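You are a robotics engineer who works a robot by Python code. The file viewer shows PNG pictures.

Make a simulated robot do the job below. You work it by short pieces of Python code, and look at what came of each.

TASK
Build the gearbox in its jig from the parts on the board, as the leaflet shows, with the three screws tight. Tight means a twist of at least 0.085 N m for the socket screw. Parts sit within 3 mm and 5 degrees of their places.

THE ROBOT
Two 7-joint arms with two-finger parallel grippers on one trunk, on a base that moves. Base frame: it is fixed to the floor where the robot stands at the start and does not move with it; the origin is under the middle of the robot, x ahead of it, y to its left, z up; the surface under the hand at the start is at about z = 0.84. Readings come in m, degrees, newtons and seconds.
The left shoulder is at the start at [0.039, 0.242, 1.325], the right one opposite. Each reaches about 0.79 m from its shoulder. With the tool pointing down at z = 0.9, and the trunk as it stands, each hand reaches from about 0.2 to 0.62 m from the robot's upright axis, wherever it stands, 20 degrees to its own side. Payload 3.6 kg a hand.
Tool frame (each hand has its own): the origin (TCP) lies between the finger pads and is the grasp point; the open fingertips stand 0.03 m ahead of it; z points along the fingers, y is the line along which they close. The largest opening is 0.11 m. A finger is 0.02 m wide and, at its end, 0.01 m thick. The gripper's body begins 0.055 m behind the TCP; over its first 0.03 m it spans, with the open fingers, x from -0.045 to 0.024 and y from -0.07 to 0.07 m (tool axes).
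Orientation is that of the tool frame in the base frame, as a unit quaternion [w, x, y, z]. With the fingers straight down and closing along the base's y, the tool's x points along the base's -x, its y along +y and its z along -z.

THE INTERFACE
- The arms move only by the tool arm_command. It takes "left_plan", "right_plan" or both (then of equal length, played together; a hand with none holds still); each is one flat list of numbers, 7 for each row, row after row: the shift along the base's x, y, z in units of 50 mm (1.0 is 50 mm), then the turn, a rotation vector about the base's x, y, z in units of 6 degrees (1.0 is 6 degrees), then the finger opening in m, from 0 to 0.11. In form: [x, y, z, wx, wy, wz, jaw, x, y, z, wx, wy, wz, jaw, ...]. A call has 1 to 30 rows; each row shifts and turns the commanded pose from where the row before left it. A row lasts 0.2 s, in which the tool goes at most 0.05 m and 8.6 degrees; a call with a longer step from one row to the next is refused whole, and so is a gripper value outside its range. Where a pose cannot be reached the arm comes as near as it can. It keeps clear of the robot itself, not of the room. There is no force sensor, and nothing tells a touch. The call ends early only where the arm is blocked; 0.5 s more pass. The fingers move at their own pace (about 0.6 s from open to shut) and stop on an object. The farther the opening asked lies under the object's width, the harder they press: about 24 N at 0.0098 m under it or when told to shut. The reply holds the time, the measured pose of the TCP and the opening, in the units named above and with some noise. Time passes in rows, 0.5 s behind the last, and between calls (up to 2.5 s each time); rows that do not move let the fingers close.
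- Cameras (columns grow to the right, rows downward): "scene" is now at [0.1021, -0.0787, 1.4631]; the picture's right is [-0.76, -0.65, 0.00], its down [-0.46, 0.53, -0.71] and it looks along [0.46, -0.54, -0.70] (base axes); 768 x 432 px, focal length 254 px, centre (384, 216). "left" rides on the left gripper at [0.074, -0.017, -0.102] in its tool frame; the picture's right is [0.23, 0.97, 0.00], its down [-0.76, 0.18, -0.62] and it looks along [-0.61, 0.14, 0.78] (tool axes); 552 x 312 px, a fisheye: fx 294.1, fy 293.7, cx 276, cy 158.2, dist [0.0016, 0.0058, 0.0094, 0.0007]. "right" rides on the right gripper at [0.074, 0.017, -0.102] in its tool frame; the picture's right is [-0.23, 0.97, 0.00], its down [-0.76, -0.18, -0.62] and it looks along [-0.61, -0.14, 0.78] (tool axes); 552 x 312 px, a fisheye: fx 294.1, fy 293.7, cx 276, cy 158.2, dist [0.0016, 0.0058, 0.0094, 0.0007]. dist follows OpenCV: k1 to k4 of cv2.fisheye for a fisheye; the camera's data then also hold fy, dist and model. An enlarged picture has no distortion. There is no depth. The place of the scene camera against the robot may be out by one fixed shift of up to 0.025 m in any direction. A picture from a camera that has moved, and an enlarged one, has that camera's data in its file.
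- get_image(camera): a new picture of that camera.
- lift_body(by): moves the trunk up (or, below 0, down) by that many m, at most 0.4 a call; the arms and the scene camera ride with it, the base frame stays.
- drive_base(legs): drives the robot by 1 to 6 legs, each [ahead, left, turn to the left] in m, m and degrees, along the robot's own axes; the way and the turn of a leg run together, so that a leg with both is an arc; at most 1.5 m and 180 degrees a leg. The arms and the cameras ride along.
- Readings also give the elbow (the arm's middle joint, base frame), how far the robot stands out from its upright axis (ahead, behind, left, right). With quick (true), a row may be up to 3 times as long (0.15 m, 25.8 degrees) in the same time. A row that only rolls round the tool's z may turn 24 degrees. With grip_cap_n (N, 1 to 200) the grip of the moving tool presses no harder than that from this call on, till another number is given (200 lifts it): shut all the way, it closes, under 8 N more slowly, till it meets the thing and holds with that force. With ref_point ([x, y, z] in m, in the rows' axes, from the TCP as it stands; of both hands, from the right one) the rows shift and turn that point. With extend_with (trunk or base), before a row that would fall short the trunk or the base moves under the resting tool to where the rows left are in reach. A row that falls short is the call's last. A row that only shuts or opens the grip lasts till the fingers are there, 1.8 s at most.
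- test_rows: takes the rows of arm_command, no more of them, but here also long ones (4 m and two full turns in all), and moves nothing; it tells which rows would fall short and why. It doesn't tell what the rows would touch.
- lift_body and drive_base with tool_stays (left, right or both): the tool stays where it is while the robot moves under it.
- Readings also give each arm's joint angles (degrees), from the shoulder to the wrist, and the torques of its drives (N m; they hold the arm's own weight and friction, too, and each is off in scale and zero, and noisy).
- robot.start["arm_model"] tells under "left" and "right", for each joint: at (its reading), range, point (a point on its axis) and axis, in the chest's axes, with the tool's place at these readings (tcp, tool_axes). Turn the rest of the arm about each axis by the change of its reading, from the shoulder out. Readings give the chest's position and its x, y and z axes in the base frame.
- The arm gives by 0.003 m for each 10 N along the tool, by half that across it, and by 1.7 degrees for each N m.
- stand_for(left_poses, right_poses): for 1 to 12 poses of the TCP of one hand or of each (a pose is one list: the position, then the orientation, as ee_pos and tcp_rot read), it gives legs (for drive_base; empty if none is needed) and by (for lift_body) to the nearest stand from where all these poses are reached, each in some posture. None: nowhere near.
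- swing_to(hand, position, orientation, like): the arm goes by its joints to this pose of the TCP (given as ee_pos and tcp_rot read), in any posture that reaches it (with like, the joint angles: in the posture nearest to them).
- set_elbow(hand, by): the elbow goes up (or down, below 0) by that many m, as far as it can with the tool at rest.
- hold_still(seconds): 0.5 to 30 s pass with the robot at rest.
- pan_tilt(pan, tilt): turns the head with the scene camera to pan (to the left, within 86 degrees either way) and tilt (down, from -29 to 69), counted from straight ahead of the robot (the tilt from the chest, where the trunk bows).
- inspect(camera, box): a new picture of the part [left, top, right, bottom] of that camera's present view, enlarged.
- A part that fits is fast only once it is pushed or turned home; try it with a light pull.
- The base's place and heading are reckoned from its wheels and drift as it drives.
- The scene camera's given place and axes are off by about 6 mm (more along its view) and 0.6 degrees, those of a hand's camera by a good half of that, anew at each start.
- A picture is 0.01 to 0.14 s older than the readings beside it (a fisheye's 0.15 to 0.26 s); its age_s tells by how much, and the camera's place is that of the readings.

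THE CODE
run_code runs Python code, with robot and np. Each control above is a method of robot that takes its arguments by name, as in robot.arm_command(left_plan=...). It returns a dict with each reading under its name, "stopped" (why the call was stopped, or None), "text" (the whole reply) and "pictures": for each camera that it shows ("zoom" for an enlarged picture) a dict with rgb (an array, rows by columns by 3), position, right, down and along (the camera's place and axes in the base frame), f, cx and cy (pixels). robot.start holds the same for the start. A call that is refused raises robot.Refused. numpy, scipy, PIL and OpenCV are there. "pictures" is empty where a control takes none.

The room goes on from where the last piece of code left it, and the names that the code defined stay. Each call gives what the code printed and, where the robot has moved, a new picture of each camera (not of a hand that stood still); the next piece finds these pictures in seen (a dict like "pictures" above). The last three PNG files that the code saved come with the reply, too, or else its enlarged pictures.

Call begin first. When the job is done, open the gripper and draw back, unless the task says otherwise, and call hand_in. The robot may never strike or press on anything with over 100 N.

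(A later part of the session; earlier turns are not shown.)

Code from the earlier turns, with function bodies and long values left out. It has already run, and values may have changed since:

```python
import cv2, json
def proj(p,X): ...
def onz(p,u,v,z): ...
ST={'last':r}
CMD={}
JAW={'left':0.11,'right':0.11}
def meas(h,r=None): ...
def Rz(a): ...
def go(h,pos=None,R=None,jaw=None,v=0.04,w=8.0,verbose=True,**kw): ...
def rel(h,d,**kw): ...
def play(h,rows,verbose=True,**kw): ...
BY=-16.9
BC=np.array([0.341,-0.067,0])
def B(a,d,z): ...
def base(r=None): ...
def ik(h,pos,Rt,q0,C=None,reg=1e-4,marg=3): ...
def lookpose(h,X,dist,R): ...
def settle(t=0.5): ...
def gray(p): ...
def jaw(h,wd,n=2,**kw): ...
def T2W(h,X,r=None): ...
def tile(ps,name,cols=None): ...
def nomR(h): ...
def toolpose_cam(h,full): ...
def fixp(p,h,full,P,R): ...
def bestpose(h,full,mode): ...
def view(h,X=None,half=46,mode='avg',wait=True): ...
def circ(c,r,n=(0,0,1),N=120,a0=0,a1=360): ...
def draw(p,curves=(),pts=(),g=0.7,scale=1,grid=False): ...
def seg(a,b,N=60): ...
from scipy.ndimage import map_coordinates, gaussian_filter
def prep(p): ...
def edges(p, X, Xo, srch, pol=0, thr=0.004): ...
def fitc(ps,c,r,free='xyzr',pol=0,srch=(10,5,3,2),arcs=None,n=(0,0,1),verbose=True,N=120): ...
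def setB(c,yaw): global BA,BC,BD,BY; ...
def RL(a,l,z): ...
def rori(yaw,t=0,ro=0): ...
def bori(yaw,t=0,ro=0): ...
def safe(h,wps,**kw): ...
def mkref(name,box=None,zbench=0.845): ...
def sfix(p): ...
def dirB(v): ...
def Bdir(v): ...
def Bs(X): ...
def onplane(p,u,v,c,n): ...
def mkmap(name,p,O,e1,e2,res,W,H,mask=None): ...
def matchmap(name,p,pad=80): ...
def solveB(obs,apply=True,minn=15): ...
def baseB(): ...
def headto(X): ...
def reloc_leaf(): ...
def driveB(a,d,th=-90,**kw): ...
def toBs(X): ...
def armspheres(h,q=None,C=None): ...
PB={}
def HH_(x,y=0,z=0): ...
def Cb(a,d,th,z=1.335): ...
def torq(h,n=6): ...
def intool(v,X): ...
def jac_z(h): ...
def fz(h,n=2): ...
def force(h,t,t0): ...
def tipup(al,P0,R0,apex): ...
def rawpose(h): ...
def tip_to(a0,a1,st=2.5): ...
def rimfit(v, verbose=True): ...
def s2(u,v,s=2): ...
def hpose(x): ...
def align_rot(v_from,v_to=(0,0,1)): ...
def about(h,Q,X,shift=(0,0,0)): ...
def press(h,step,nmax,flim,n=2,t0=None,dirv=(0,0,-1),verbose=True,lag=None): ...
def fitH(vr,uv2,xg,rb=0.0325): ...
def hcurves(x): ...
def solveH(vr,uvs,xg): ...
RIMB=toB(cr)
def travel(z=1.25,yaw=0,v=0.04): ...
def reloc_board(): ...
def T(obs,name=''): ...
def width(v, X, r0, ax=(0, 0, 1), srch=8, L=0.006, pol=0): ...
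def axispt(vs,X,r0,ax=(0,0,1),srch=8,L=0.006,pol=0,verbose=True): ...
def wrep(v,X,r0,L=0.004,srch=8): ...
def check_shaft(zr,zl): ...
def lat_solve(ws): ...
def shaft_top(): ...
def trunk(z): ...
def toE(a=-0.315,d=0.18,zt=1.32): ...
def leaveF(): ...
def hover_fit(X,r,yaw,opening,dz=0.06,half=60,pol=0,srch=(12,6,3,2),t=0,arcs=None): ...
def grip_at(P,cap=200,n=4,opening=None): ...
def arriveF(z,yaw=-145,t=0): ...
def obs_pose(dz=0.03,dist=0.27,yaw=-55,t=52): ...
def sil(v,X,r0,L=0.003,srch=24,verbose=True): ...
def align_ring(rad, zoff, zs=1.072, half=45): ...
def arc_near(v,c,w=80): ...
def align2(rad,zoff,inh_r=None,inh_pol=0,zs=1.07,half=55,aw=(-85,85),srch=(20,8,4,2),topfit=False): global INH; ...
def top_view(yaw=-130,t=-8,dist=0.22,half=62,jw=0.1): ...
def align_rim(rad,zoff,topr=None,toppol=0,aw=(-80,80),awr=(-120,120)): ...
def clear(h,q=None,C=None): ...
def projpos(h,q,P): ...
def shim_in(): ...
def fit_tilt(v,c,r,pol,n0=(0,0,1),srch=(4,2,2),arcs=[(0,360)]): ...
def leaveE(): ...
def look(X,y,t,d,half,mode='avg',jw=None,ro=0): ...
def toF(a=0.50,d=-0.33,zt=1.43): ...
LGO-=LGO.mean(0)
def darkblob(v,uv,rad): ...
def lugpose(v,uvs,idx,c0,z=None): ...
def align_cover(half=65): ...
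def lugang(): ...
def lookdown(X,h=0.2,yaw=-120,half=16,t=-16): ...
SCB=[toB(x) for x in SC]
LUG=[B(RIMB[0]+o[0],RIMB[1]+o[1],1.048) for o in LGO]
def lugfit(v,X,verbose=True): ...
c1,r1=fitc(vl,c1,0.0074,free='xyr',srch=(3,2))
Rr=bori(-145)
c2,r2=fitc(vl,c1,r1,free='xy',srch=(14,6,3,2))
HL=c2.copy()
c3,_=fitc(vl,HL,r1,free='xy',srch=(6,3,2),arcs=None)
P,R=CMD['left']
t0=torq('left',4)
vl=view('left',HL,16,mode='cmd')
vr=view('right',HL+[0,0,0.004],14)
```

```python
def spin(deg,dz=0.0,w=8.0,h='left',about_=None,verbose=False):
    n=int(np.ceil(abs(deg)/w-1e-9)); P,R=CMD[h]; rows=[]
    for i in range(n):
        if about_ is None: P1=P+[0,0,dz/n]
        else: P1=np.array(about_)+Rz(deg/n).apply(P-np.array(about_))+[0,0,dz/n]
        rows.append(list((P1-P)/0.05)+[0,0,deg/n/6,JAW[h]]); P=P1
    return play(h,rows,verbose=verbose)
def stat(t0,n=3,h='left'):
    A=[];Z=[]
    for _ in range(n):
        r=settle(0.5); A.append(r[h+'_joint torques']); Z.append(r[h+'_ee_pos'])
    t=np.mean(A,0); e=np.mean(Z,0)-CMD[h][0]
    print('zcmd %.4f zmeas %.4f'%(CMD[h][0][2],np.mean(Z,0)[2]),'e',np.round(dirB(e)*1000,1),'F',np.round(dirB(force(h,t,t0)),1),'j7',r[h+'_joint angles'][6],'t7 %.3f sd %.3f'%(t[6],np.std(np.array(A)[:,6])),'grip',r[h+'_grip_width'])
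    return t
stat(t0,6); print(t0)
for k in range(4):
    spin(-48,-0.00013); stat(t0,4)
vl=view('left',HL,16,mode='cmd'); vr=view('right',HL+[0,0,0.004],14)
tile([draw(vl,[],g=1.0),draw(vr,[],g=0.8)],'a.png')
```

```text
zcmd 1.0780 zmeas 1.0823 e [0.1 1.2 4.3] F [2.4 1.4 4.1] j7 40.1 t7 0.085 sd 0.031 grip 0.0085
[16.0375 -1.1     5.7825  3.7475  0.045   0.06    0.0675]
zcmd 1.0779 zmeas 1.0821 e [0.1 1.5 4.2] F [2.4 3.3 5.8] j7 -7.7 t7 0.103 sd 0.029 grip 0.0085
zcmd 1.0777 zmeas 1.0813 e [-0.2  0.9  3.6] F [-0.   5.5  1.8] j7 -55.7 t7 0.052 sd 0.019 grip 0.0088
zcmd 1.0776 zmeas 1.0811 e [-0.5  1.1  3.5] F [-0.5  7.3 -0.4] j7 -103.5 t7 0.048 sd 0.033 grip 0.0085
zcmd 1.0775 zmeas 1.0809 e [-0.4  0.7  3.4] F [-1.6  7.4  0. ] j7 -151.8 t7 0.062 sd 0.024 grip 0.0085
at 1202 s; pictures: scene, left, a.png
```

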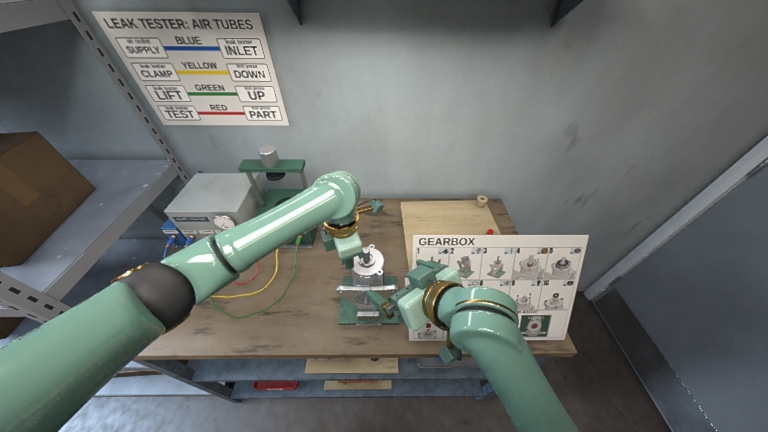

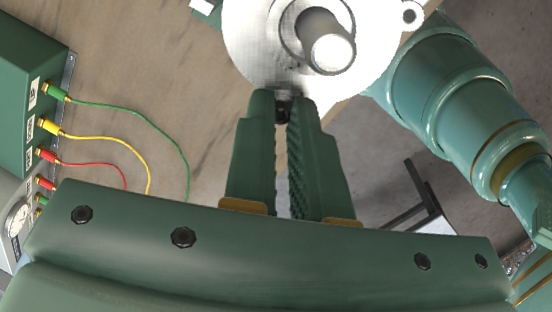

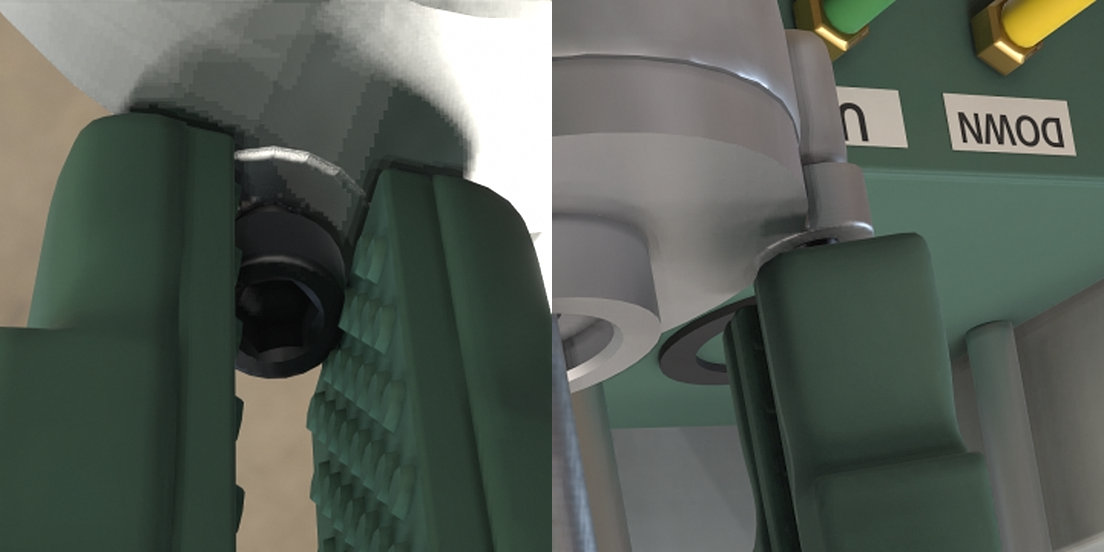

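```python
rel('left',[0,0,0.0015],verbose=False); jaw('left',0.018,3); rel('left',[0,0,0.014],v=0.005,verbose=False)
vr=view('right',HL+[0,0,0.004],12); VR1=vr
vl=view('left',HL+[0,0,0.008],16,mode='cmd')
tile([draw(vl,[],g=0.7),draw(vr,[],g=0.7)],'a.png')
```

```text
at 1205 s; pictures: scene, left, a.png
```

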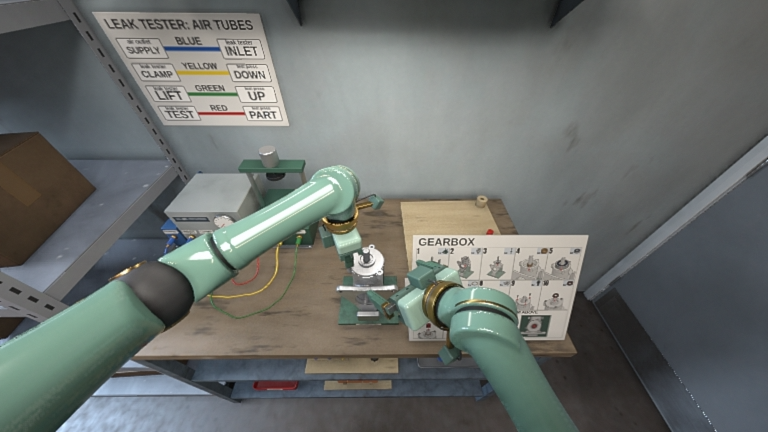

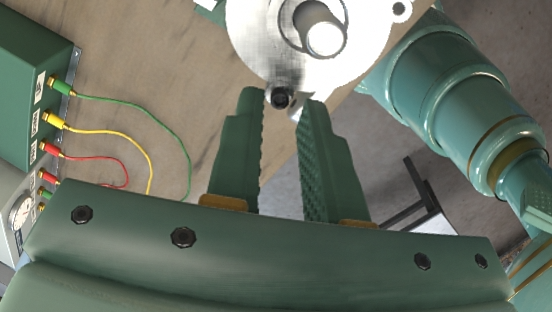

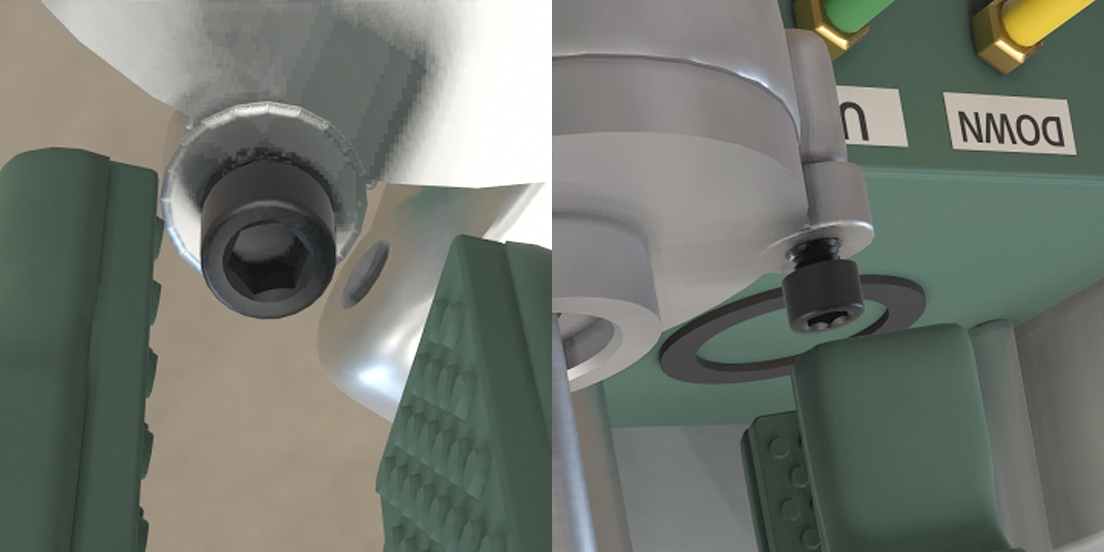

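```python
def yawB(h='left'):
    x=dirB(CMD[h][1].apply([-1,0,0])); y0=dirB(bori(0).apply([-1,0,0])); y1=dirB(bori(90).apply([-1,0,0]))
    return np.degrees(np.arctan2(x@y1,x@y0))
def j7(h='left'): return ST['last'][h+'_joint angles'][6]
def roll(deg,h='left'):
    n=int(np.ceil(abs(deg)/20)); return play(h,[[0,0,0,0,0,deg/n/6,JAW[h]]]*n,verbose=False)
HT=np.r_[HL[:2],1.046+0.0097]
VV=[]
for k in range(4):
    v=view('left',HT,16,mode='cmd'); VV.append(v); c,_=fitc(v,HT,0.0047,free='xy',srch=(20,10,4,2),verbose=False); print(round(yawB()),j7(),np.round(dirB(c-HT)*1000,2),np.round(intool(v,c)*1000,2))
    if k<3: roll(90)
c,r_=fitc(VV,HT,0.0047,free='xyzr',srch=(16,8,4,2)); print(np.round(dirB(c-HT)*1000,2))
tile([draw(v,[circ(c,r_)],g=0.7) for v in VV],'a.png',cols=2)
```

```text
23 -149.6 [-0.77  1.02  0.  ] [ 1.1  -0.64 37.28]
113 -59.7 [1.08 0.88 0.  ] [ 1.24 -0.65 37.28]
-157 29.9 [1.21 0.45 0.  ] [ 0.93  0.89 37.28]
-67 118.7 [-0.38 -0.93  0.  ] [ 1.01  0.01 37.28]
circle [ 0.9174 -0.3748  1.0552] dia mm 7.71 med px [0.81, 0.79, 0.74, 0.93] n [96, 94, 73, 86]
[ 0.15  0.15 -0.54]
at 1211 s; pictures: scene, left, a.png
```

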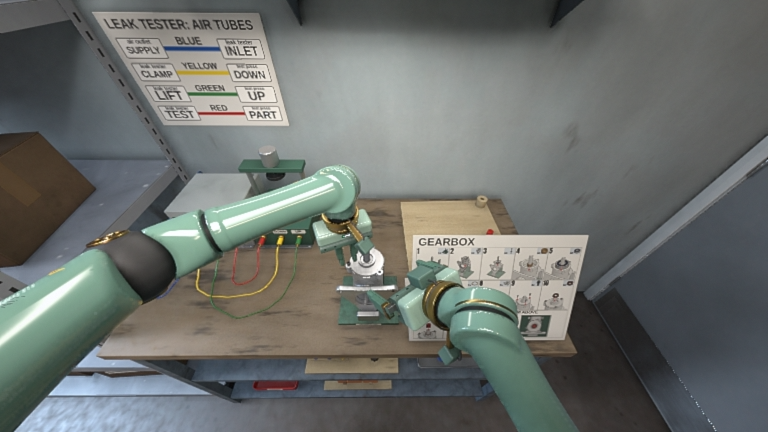

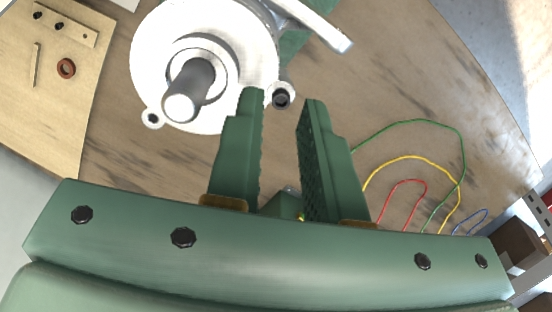

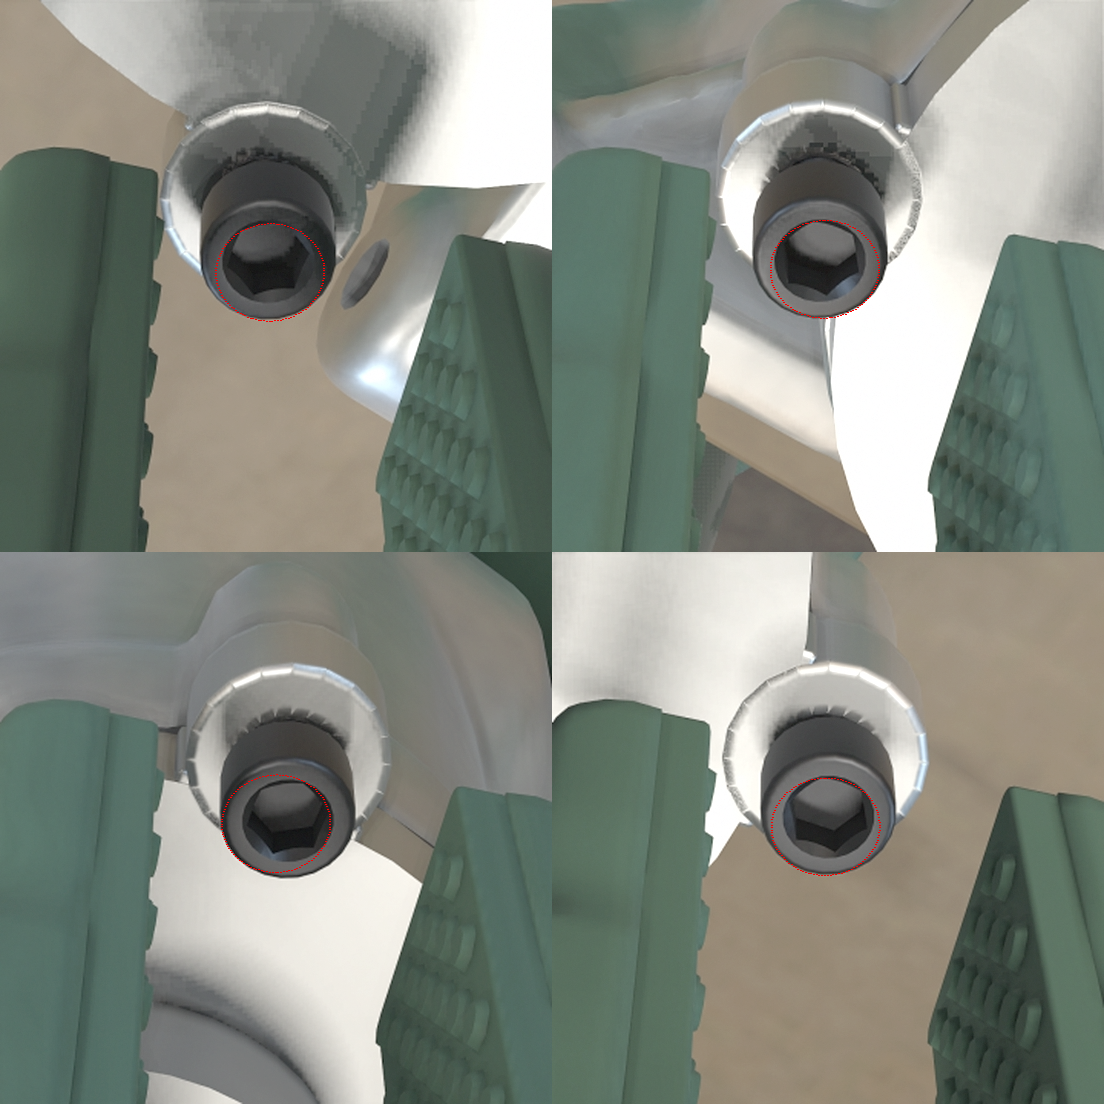

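```python
HL=HL+Bdir([0.0004,0.00045,0])
def stroke(AX,zg,deg=-315,push=0.001,dz=-0.0009,zmin=1.0765,mon=1,zup=1.092,tlim=None):
    roll(158-j7())
    go('left',np.r_[AX[:2],zup],v=0.003,verbose=False); go('left',np.r_[AX[:2],zg],v=0.003,verbose=False,jaw=0.018)
    t0=torq('left',3); jaw('left',0.0,3,grip_cap_n=200); 
    if push: rel('left',[0,0,-push],verbose=False)
    stat(t0,3)
    for k in range(mon):
        spin(deg/mon,max(dz/mon,zmin-CMD['left'][0][2])); t=stat(t0,4)
        if ST['fail']: break
    if push: rel('left',[0,0,push],verbose=False)
    jaw('left',0.018,3); go('left',np.r_[AX[:2],zup],v=0.005,verbose=False)
stroke(HL,1.080,mon=3)
vr=view('right',HL+[0,0,0.004],12)
tile([draw(VR1,[],g=0.7),draw(vr,[],g=0.7)],'a.png')
```

```text
zcmd 1.0790 zmeas 1.0811 e [-1.   1.2  2.1] F [ 0.   0.  -0.2] j7 156.3 t7 0.017 sd 0.029 grip 0.0088
zcmd 1.0787 zmeas 1.0808 e [-1.4  1.3  2.1] F [-1.4  3.  -0.4] j7 52.0 t7 0.065 sd 0.068 grip 0.0088
zcmd 1.0784 zmeas 1.0797 e [0.7 1.7 1.3] F [-2.9  4.9 -1.9] j7 -53.1 t7 0.057 sd 0.043 grip 0.009
zcmd 1.0781 zmeas 1.0795 e [0.7 1.7 1.4] F [-0.3  6.9 -4.2] j7 -157.4 t7 0.107 sd 0.018 grip 0.0087
at 1238 s; pictures: scene, left, a.png
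```

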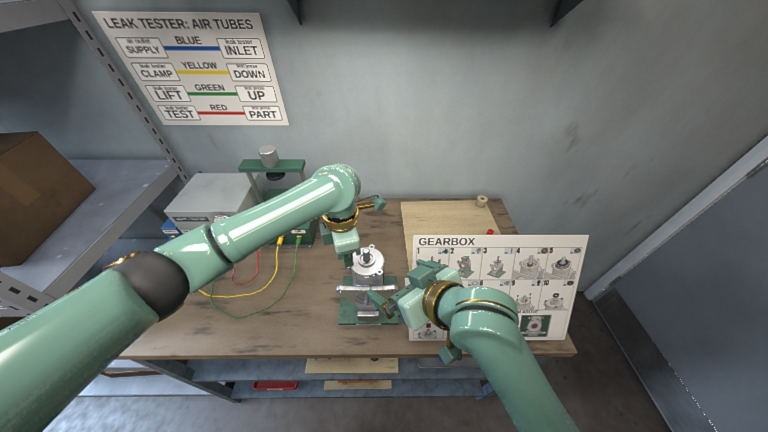

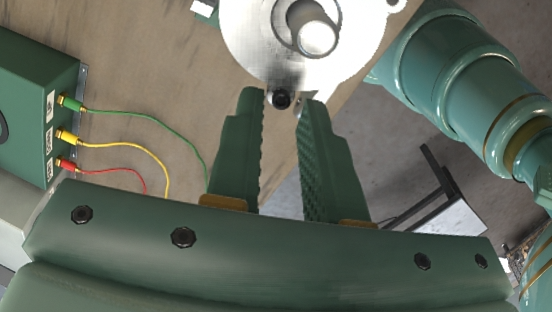

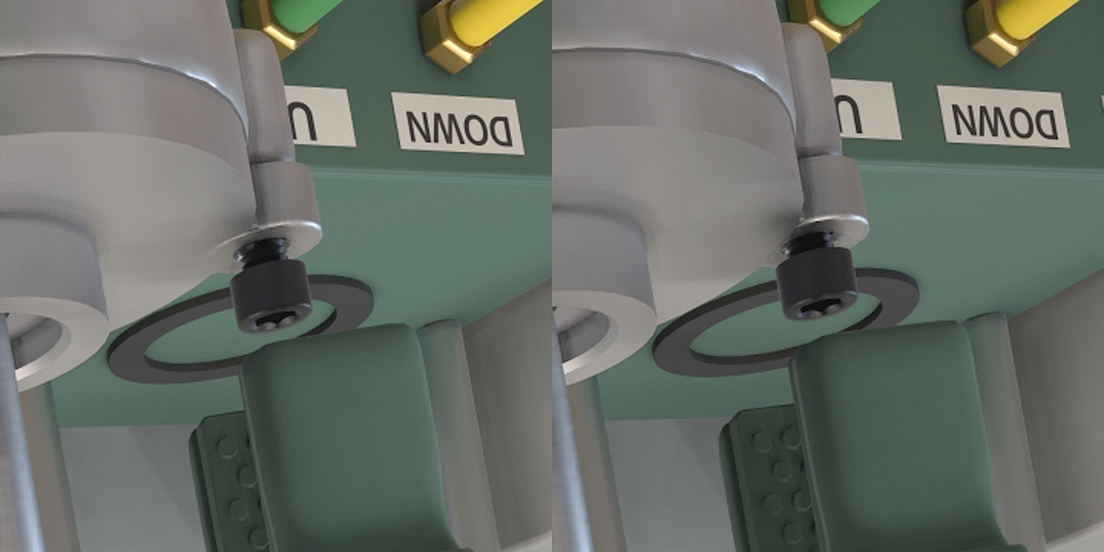

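```python
ims=[]
for zg in (1.0792,1.0783,1.0775):
    stroke(HL,zg,push=0,mon=1)
    vr=view('right',HL+[0,0,0.004],12); ims.append(draw(vr,[],g=0.7)[130:400,150:420])
tile([cv2.resize(i,None,fx=1.5,fy=1.5,interpolation=cv2.INTER_CUBIC) for i in ims],'a.png')
```

```text
zcmd 1.0792 zmeas 1.0823 e [-0.3  0.8  3.1] F [ 2.4 -2.5  0. ] j7 154.2 t7 0.097 sd 0.040 grip 0.0084
zcmd 1.0783 zmeas 1.0808 e [-1.1  1.   2.5] F [-1.9  5.3 -6.2] j7 -159.7 t7 0.040 sd 0.051 grip 0.0076
zcmd 1.0783 zmeas 1.0823 e [-0.5 -0.8  4. ] F [-0.1  0.4 -0.5] j7 154.1 t7 0.060 sd 0.057 grip 0.0084
zcmd 1.0774 zmeas 1.0822 e [-1.4  0.5  4.8] F [-2.2  7.1 -7.2] j7 -159.4 t7 0.067 sd 0.053 grip 0.008
zcmd 1.0775 zmeas 1.0834 e [-0.2 -0.2  5.9] F [0.5 1.2 1.9] j7 153.3 t7 0.090 sd 0.008 grip 0.008
zcmd 1.0766 zmeas 1.0831 e [-0.4  0.3  6.5] F [-0.8  6.5 -1.1] j7 -159.5 t7 0.075 sd 0.018 grip 0.0001
at 1305 s; pictures: scene, left, a.png
```

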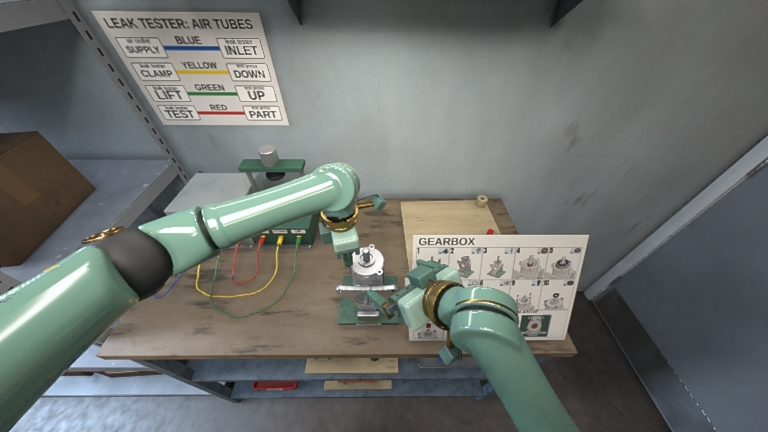

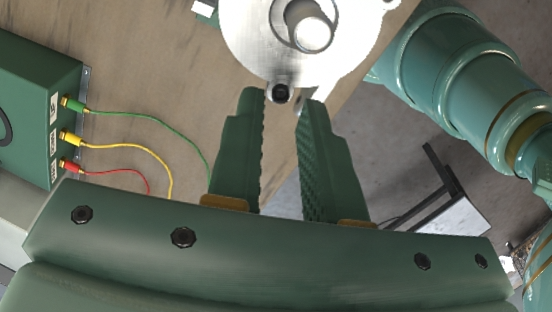

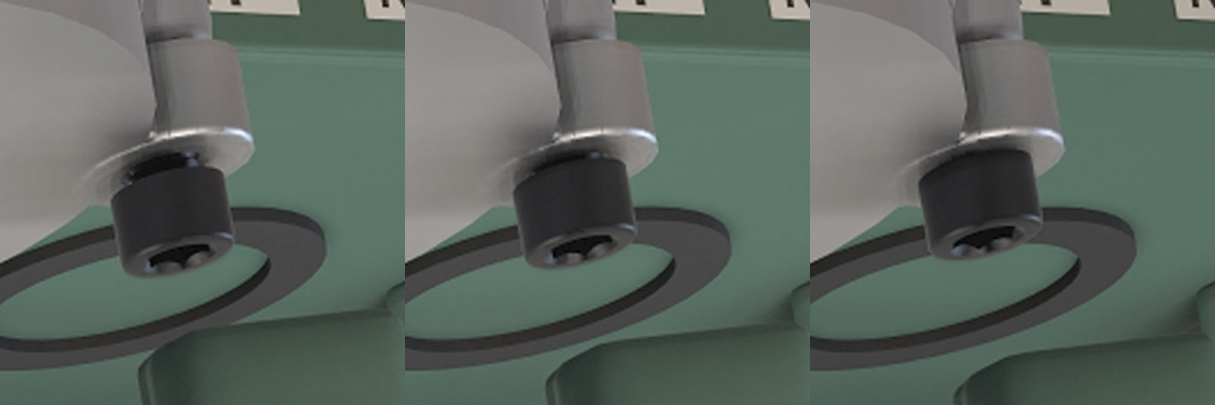

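```python
def err(n=2,h='left'):
    Z=[settle(0.5)[h+'_ee_pos'] for _ in range(n)]; e=np.mean(Z,0)-CMD[h][0]; rv=(meas(h)[1]*CMD[h][1].inv()).as_rotvec(degrees=True); return np.round(dirB(e)*1000,1),np.round(dirB(rv),2)
print('now',err())
roll(158-j7()); print('roll',err())
rel('left',[0,0,0.012],v=0.005,verbose=False); print('up',err())
rel('left',[0,0,-0.012],v=0.003,verbose=False); print('down',err())
jaw('left',0.0,3,grip_cap_n=200); print('shut',err())
spin(-315,-0.0009); print('spin',err())
jaw('left',0.018,3); print('open',err())
roll(158-j7()); print('roll',err())
spin(-315,0); print('spin0',err())
print(ST['last']['text'])
```

```text
now (array([ 0.4, -0.1,  6.2]), array([-0.14, -0.08, -0.35]))
roll (array([0.5, 1.4, 4.5]), array([-0.1 , -0.13, -0.45]))
up (array([-0.4,  2.4,  5.9]), array([-0.1 , -0.13, -0.45]))
down (array([-0.2,  0.2,  5.9]), array([-0.1 , -0.13, -0.45]))
shut (array([-0.2,  0.5,  5.5]), array([-0.09, -0.24, -0.45]))
spin (array([0.1, 0. , 5.7]), array([ 0.14,  0.08, -0.67]))
open (array([ 0.2, -0.2,  5.9]), array([ 0.14,  0.08, -0.67]))
roll (array([-0.1, -0.1,  5.7]), array([-0.03,  0.23, -0.64]))
spin0 (array([0.3, 1.5, 6.8]), array([ 0.14,  0.08, -0.74]))
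time: 1343.5
left_ee_pos: [0.9174, -0.3767, 1.0979]
left_tcp_rot: [0.001, -0.016, 1.0, 0.001]
left_grip_width: 0.0179
left_joint angles: [63.2, 21.3, -75.4, 84.6, 100.3, -111.2, -157.2]
left_joint torques: [16.37, -1.06, 7.03, 3.16, 0.04, 0.12, 0.05]
left_elbow: [1.1874, -0.2743, 1.2966]
right_ee_pos: [0.8231, -0.2521, 1.1314]
right_tcp_rot: [0.359, 0.513, 0.739, -0.25]
right_grip_width: 0.1103
right_joint angles: [-1.3, 7.9, -33.2, 129.3, 29.2, -84.2, 25.8]
right_joint torques: [5.79, -2.46, 0.76, 5.73, -0.01, 0.62, -0.01]
right_elbow: [0.6774, 0.1299, 1.1176]
trunk travel left (down, up): [-0.544, 0.219]
robot x, y, heading: [0.947, 0.0973, -105.1]
stands out: [0.524, 0.299, 0.4, 0.34]
chest position: [0.9472, 0.0885, 1.4304]
chest axes: [[-0.2595, -0.9656, -0.0166], [0.9657, -0.2596, 0.0], [-0.0043, -0.016, 0.9999]]
head pan, tilt: [0.0, 45.0]
at 1343 s; pictures: scene
```

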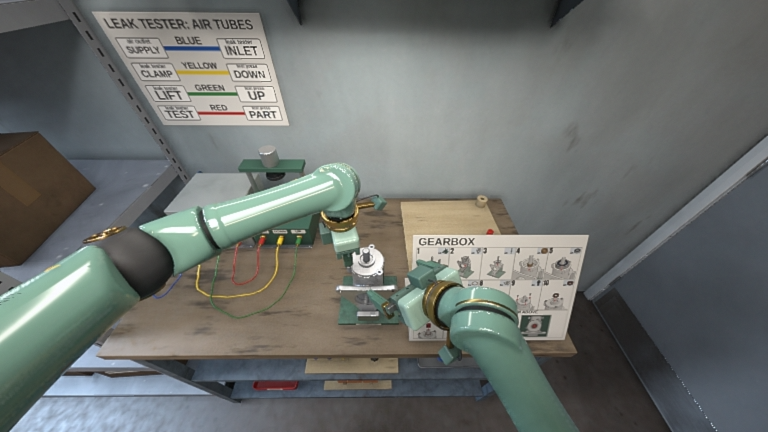

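```python
CMD['left'][0][2]+=0.0050
def spin(deg,dz=0.0,w=8.0,h='left',verbose=False):
    n=int(np.ceil(abs(deg)/w-1e-9)); rows=[[0,0,0,0,0,deg/n/6,JAW[h]] for _ in range(n)]
    m=int(max(1,abs(dz)//0.00028))
    if abs(dz)>0.0002:
        for k in range(m): rows[int((k+0.5)*n/m)][2]=dz/m/0.05
    return play(h,rows,verbose=verbose)
rel('left',[0,0,0.05],v=0.02,verbose=False); roll(40-j7()); print(yawB(),err())
ok=leaveF() and toE(); print(ok, baseB())
if ok:
    v=reloc_board(); print(ST['last']['left_joint angles'],clear('left'))
```

```text
-150.90000000000012 (array([-1.1,  1.6,  2.6]), array([-0.17,  0.19, -0.72]))
reloc n 599 shift mm [3.  4.2] yaw 0.11 med px 0.71
base in bench [ -0.1082  -0.4614 -90.2829]
True [ -0.3146   0.1904 -90.4829]
reloc n 21 shift mm [76.1 64.9] yaw 34.61 med px 43.38
[28.1, 111.8, -49.0, 109.7, 131.5, -93.6, 31.4] {'leaf': 0.102, 'il': 35, 'wall': 0.182, 'iw': 20, 'elbow': array([0.31, 0.16, 1.42]), 'shelf': 0.185}
at 1374 s; pictures: scene, right, left, 2126_zoom.png, 2136_zoom.png
```

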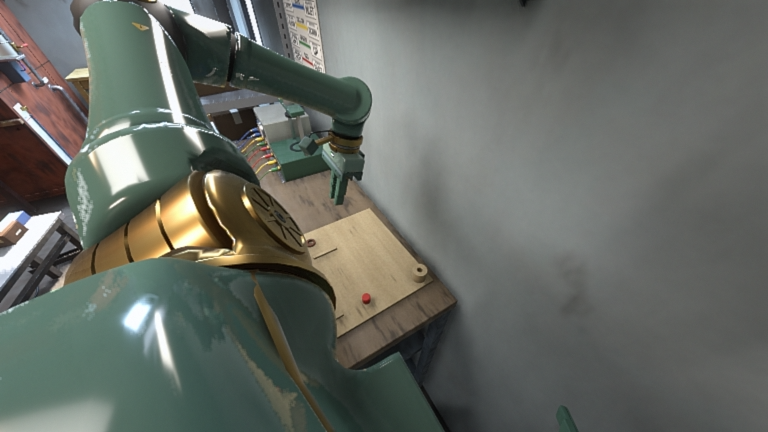

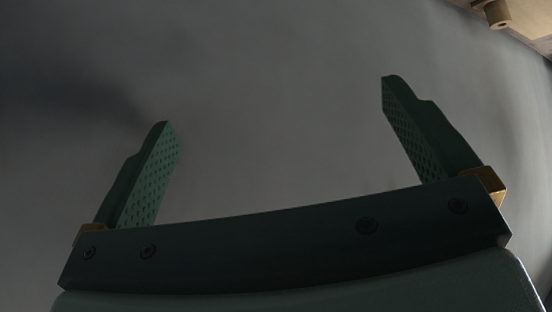

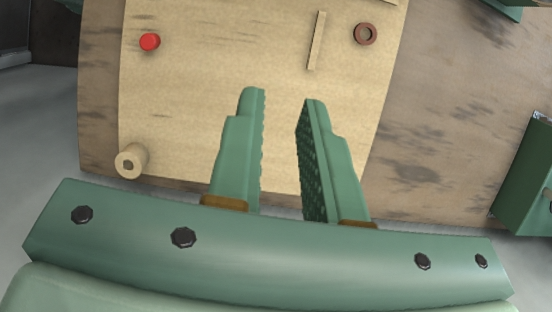

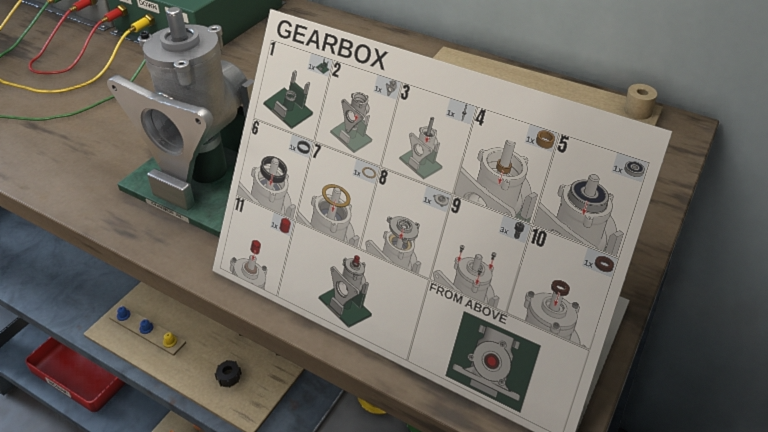

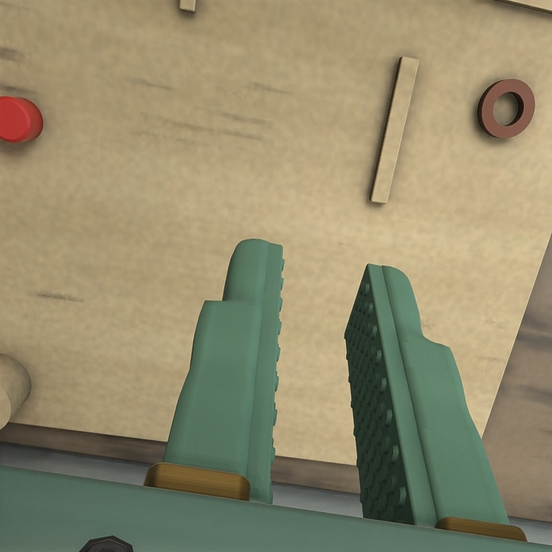

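```python
print(base(),baseB())
```

```text
[   0.036    -0.2015 -105.2   ] [  -0.1256   -0.1667 -125.0905]
at 1374 s; pictures: none, as the robot has not moved
```

```python
b=base(); by=b[2]+90.4829; ba=np.array([np.cos(np.radians(by)),np.sin(np.radians(by)),0]); bd=np.array([ba[1],-ba[0],0])
setB(np.r_[b[:2],0]-ba*(-0.3146)-bd*0.1904,by); print(baseB())
_solveB0=solveB
def solveB(obs,apply=True,minn=15):
    old=(BC.copy(),BY); b0=baseB(); ok=_solveB0(obs,apply,minn); b1=baseB()
    if np.linalg.norm(b1[:2]-b0[:2])>0.04 or abs(b1[2]-b0[2])>3: print('REJECTED reloc'); setB(*old); return False
    return ok
def blob(v,kind):
    im=v['rgb'].astype(float); r_,g_,b_=im[...,0],im[...,1],im[...,2]
    m=(r_>1.25*g_)&(r_<1.9*g_)&(g_<1.35*b_) if kind=='seal' else (r_>1.9*g_)
    m=cv2.morphologyEx(m.astype(np.uint8),cv2.MORPH_OPEN,np.ones((3,3))); n_,lab,st_,ce=cv2.connectedComponentsWithStats(m); i=1+np.argmax(st_[1:,4]); x,y,w,h,_=st_[i]
    return x+w/2-0.5,y+h/2-0.5
def reloc_seal(v,apply=True):
    X=onz(v,*blob(v,'seal'),0.856); e=X-B(*PB['seal']); e[2]=0; print('seal off',np.round(dirB(e)*1000,1))
    if apply and np.linalg.norm(e)<0.02: setB(BC+e,BY)
reloc_seal(v); print(baseB(),clear('left'))
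def reloc_board():
    w_=lookpose('left',B(0.24,0.42,0.86),0.36,bori(-90,-15,0)); safe('left',[w_],verbose=False,jaw=JAW['left'] if ST['last']['left_grip_width']-JAW['left']>0.003 else 0.11)
    v=view('left',B(0.24,0.42,0.86),115); reloc_seal(v); return v
def get_screw(i,Y=-215):
    r=safe('left',[(B(0.33,0.38,1.09),bori(-120,0)),(B(0.34,0.35,1.05),bori(-200,5)),(B(SCB[i][0],0.33,1.0),bori(Y))],v=0.03,jaw=0.026,verbose=False)
    X=B(SCB[i][0],SCB[i][1],0.8665)
    for z in (0.94,0.891):
        q,e=ik('left',np.r_[X[:2],z],bori(Y),ST['last']['left_joint angles']); print(np.round(q),e,clear('left',q))
    return X
X=get_screw(1)
```

```text
[ -0.3146   0.1904 -90.4829]
seal off [-0.7 -0.5  0. ]
[ -0.3139   0.1909 -90.4829] {'leaf': 0.173, 'il': 0, 'wall': 0.09, 'iw': 20, 'elbow': array([0.23, 0.21, 1.42]), 'shelf': 0.154}
[  74.  116. -120.   96.  109.  -48. -137.] 1.0700300893875894e-05 {'leaf': 0.046, 'il': 18, 'wall': 0.251, 'iw': 30, 'elbow': array([0.22, 0.12, 1.34]), 'shelf': 0.227}
[  71.  106. -129.   89.  113.  -35. -143.] 1.0913115859476017e-05 {'leaf': 0.03, 'il': 17, 'wall': 0.251, 'iw': 30, 'elbow': array([0.23, 0.17, 1.33]), 'shelf': 0.226}
at 1378 s; pictures: scene, left
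```

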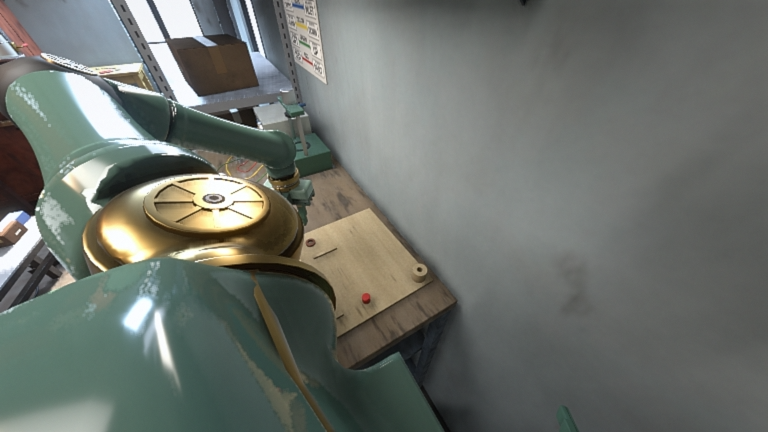

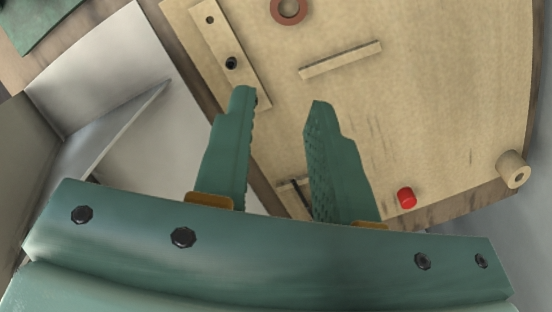

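```python
def head_fit(v,X,r=0.0047):
    # dark blob for a start, then the circle
    g=gaussian_filter(gray(v).astype(float),2); uv=proj(v,X-[0,0,0.003])[0]; thr=0.5*(np.percentile(g,1)+np.median(g))
    n_,lab,st_,ce=cv2.connectedComponentsWithStats((g<thr).astype(np.uint8)); 
    i=min([k for k in range(1,n_) if st_[k,4]>3000],key=lambda k:np.linalg.norm(ce[k]-uv)); X0=onz(v,*ce[i],X[2]-0.0035); X0[2]=X[2]
    c,_=fitc(v,X0,r,free='xy',srch=(10,5,3,2)); return c
def pick_screw(X,Y=-215):
    R=bori(Y); ok=safe('left',[(np.r_[X[:2],CMD['left'][0][2]],R),(X+[0,0,0.07],R),(X+[0,0,0.06],R)],jaw=0.026,verbose=False,v=0.02)
    v=view('left',X,22,mode='cmd'); c=head_fit(v,X); print('shift',np.round(dirB(c-X)*1000,1),clear('left'))
    if np.linalg.norm(c-X)>0.007: return None,v,v
    P=np.r_[c[:2],0.8665+0.024]
    go('left',P+[0,0,0.025],v=0.012,verbose=False); go('left',P+[0,0,0.008],v=0.012,verbose=False); go('left',P,v=0.003); print(clear('left'))
    v_=view('left',c,22,mode='cmd'); c3,r3=fitc(v_,c,0.0047,free='xy',srch=(16,8,3,2)); print('in tool',np.round(intool(v_,c3)*1000,2))
    tile([draw(v,[circ(c,0.0047)],g=0.55),draw(v_,[circ(c3,0.0047)],g=0.55)],'a.png'); return c3,v,v_
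c3,va,vb=pick_screw(X)
```

```text
circle [ 0.6337 -0.4589  0.8665] dia mm 9.4 med px [0.35] n [107]
shift [1.  2.1 0. ] {'leaf': 0.036, 'il': 17, 'wall': 0.253, 'iw': 30, 'elbow': array([0.22, 0.12, 1.33]), 'shelf': 0.228}
left t=1383.0 pos=[ 0.6342 -0.4585  0.8909] err_mm=[0.5 0.4 0.4] rot_err=[-0.26  0.25  0.02] grip=0.0262 q=[82.9, 109.2, -135.8, 88.6, 108.6, -40.3, -140.8] stop=None
{'leaf': 0.026, 'il': 17, 'wall': 0.25, 'iw': 30, 'elbow': array([0.23, 0.15, 1.31]), 'shelf': 0.228}
circle [ 0.6335 -0.4586  0.8665] dia mm 9.4 med px [0.39] n [106]
in tool [-0.35 -0.05 24.  ]
at 1384 s; pictures: scene, left, a.png
```

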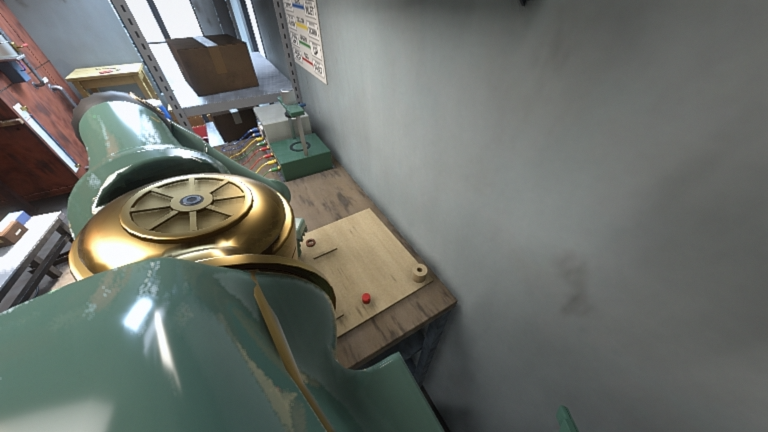

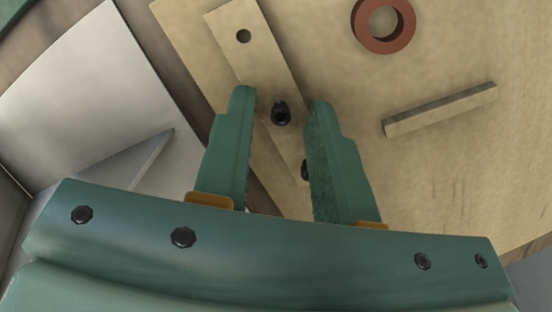

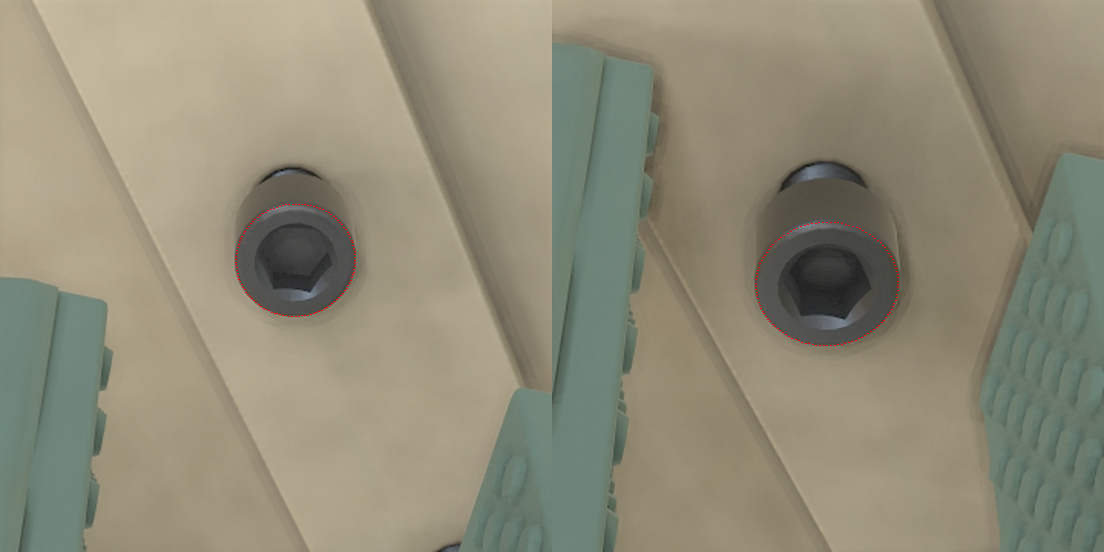

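```python
def lift_screw():
    jaw('left',0.0,4,grip_cap_n=200); print('grip',ST['last']['left_grip_width'])
    rel('left',[0,0,0.016],v=0.003,verbose=False); rel('left',[0,0,0.04],v=0.015,verbose=False)
    X=CMD['left'][0]+CMD['left'][1].apply([0,0,0.024])
    v=view('left',X,22,mode='cmd'); c3,r3=fitc(v,X,0.0047,free='xy',srch=(16,8,3,2)); print(np.round(intool(v,c3)*1000,2))
    return v,c3
v,c3=lift_screw(); im0=draw(v,[circ(c3,0.0047)],g=0.55)
if 0.007<ST['last']['left_grip_width']<0.011:
    ok=leaveE() and toF(); print(ok,baseB(),ST['last']['left_grip_width'])
    if ok:
        obs_pose(0.02); RIM=B(*RIMB); arriveF(1.15,yaw=-145)
        vr=view('right',T2W('left',[0,0,0.033]),16); P,R=meas('left')
        tile([im0,draw(vr,[seg(P+R.apply([0,0,0.024]),P+R.apply([0,0,0.042]))],g=0.5)],'a.png')
```

```text
grip 0.0087
circle [ 0.6333 -0.4587  0.9225] dia mm 9.4 med px [0.86] n [82]
[-0.4   0.22 24.  ]
reloc n 482 shift mm [0.8 0.3] yaw -0.14 med px 0.43
base in bench [  0.4625  -0.4415 -89.8453]
reloc n 469 shift mm [ 4.5 -3. ] yaw -0.01 med px 0.13
base in bench [  0.4942  -0.3267 -89.8388]
True [  0.4942  -0.3267 -89.8388] 0.0087
left t=1421.2 pos=[ 0.8829 -0.379   1.1506] err_mm=[2.1 1.  0.6] rot_err=[-0.11 -0.02  0.14] grip=0.0087 q=[70.5, 14.6, -76.7, 80.7, 107.5, -115.6, 46.6] stop=None
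at 1422 s; pictures: scene, right, left, a.png
```

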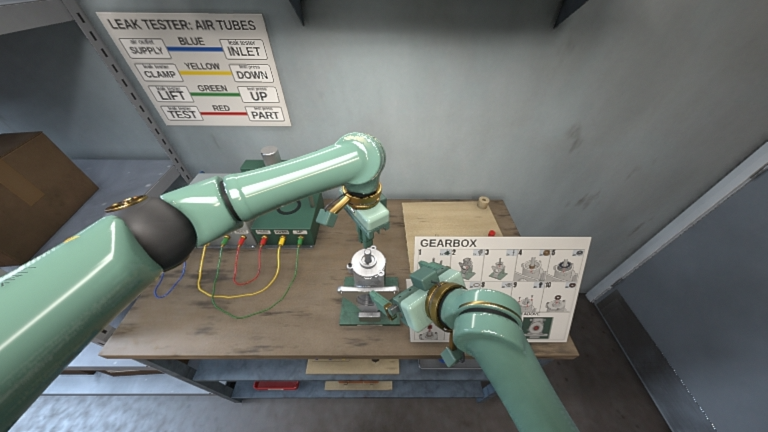

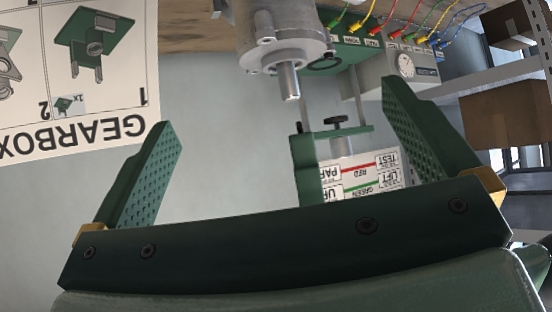

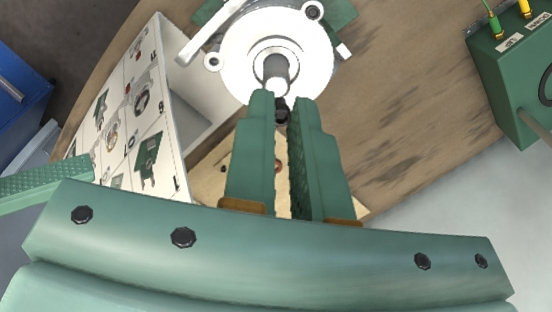

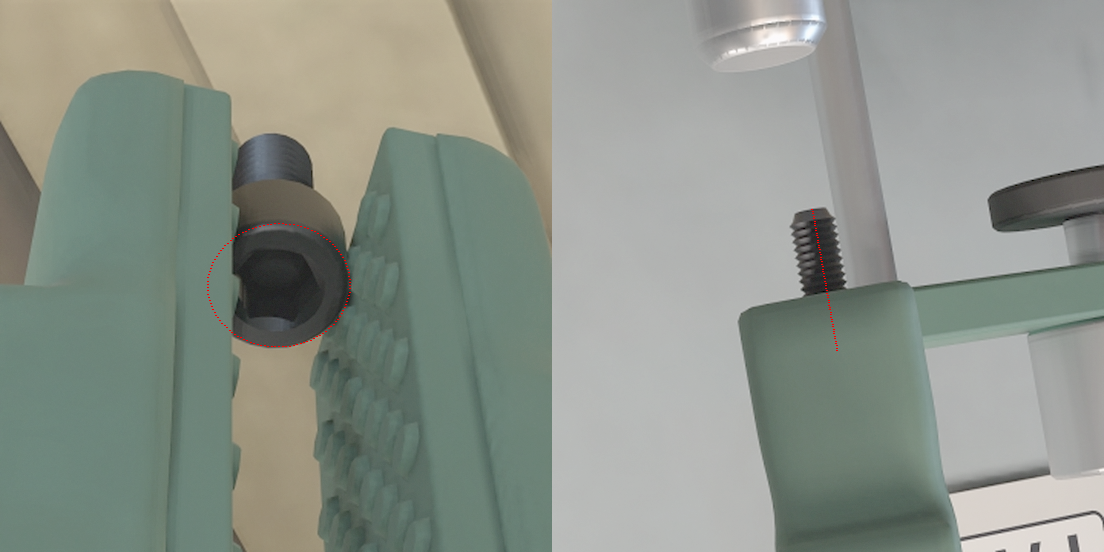

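```python
def find_lug(i,zh=1.114,yaws=(-235,-145,-55)):
    X=B(RIMB[0]+LGO[i][0],RIMB[1]+LGO[i][1],1.0465)
    safe('left',[(np.r_[X[:2],1.15],bori(-145)),(np.r_[X[:2],1.135],bori(-145))],v=0.015,verbose=False)
    v=view('left',X,20,mode='cmd'); c,_=fitc(v,X,0.0074,free='xy',srch=(44,20,8,3,2)); print('first',np.round(dirB(c-X)*1000,1)); im0=draw(v,[circ(c,0.0074)],g=1.2)
    return c,im0
c,im0=find_lug(2); tile([im0],'a.png')
```

```text
circle [ 0.8583 -0.4186  1.0465] dia mm 14.8 med px [0.41] n [109]
first [-1.   0.3  0. ]
at 1424 s; pictures: scene, left, a.png
```

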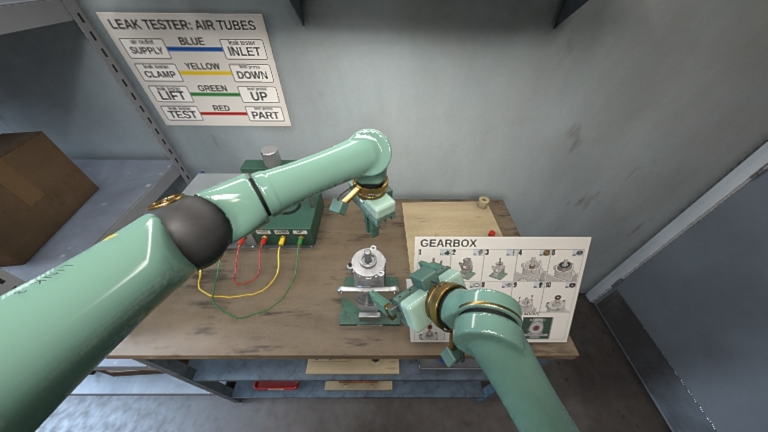

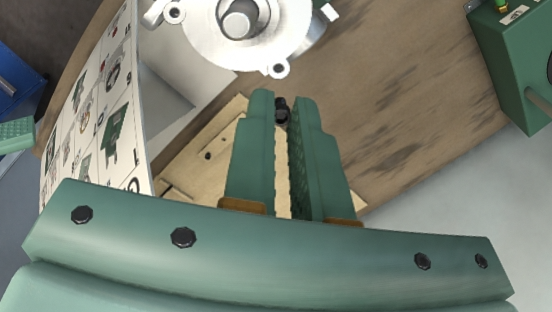

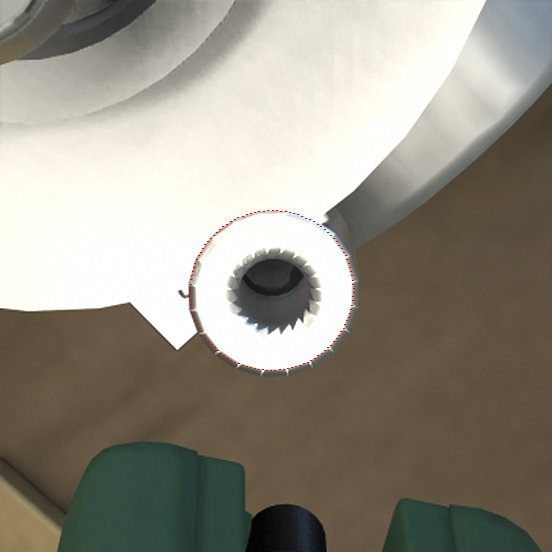

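```python
def refine_lug(c,zh=1.116,j7s=(-120,-30,60,150),zc=1.0465):
    go('left',np.r_[c[:2],zh+0.006],v=0.008,verbose=False); VV=[]; cs=[]
    for k,j in enumerate(j7s):
        roll(j-j7()); 
        if k: rel('left',[0,0,0.003],verbose=False)
        go('left',np.r_[c[:2],zh],v=0.003,verbose=False)
        v=view('left',c,18,mode='cmd'); VV.append(v); ck,_=fitc(v,c,0.0074,free='xy',srch=(20,10,4,2),verbose=False); cs.append(ck); print(round(yawB()),j7(),np.round(dirB(ck-c)*1000,2),np.round(intool(v,ck)*1000,2),np.round(dirB(meas('left')[0]-CMD['left'][0])*1000,1))
    m=np.mean(cs,0); xm=np.mean([intool(v,ck)[0]-intool(v,m)[0] for v,ck in zip(VV,cs)]); m[2]-=xm*(zh-c[2]+0.0937)/0.0678
    print('mean',np.round(dirB(m-c)*1000,2))
    tile([draw(v,[circ(ck,0.0074)],g=1.2)[100:450,100:450] for v,ck in zip(VV,cs)],'a.png',cols=4); return m
HL=refine_lug(c); print(HL)
```

```text
62 -119.9 [0.76 0.92 0.  ] [ 0.45 -1.11 69.5 ] [-0.5  0.5  1.9]
152 -30.2 [0.01 0.58 0.  ] [ 0.28  0.51 69.5 ] [ 0.8 -1.2  1.9]
-118 58.9 [ 0.27 -0.13  0.  ] [ 0.24  0.18 69.5 ] [-0.7  0.6 -0.1]
-27 149.6 [ 0.4  -0.06  0.  ] [-0.33  0.23 69.5 ] [-0.7 -0.7  0.3]
mean [ 0.36  0.33 -0.39]
[ 0.8585 -0.419   1.0461]
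at 1437 s; pictures: scene, left, a.png
```

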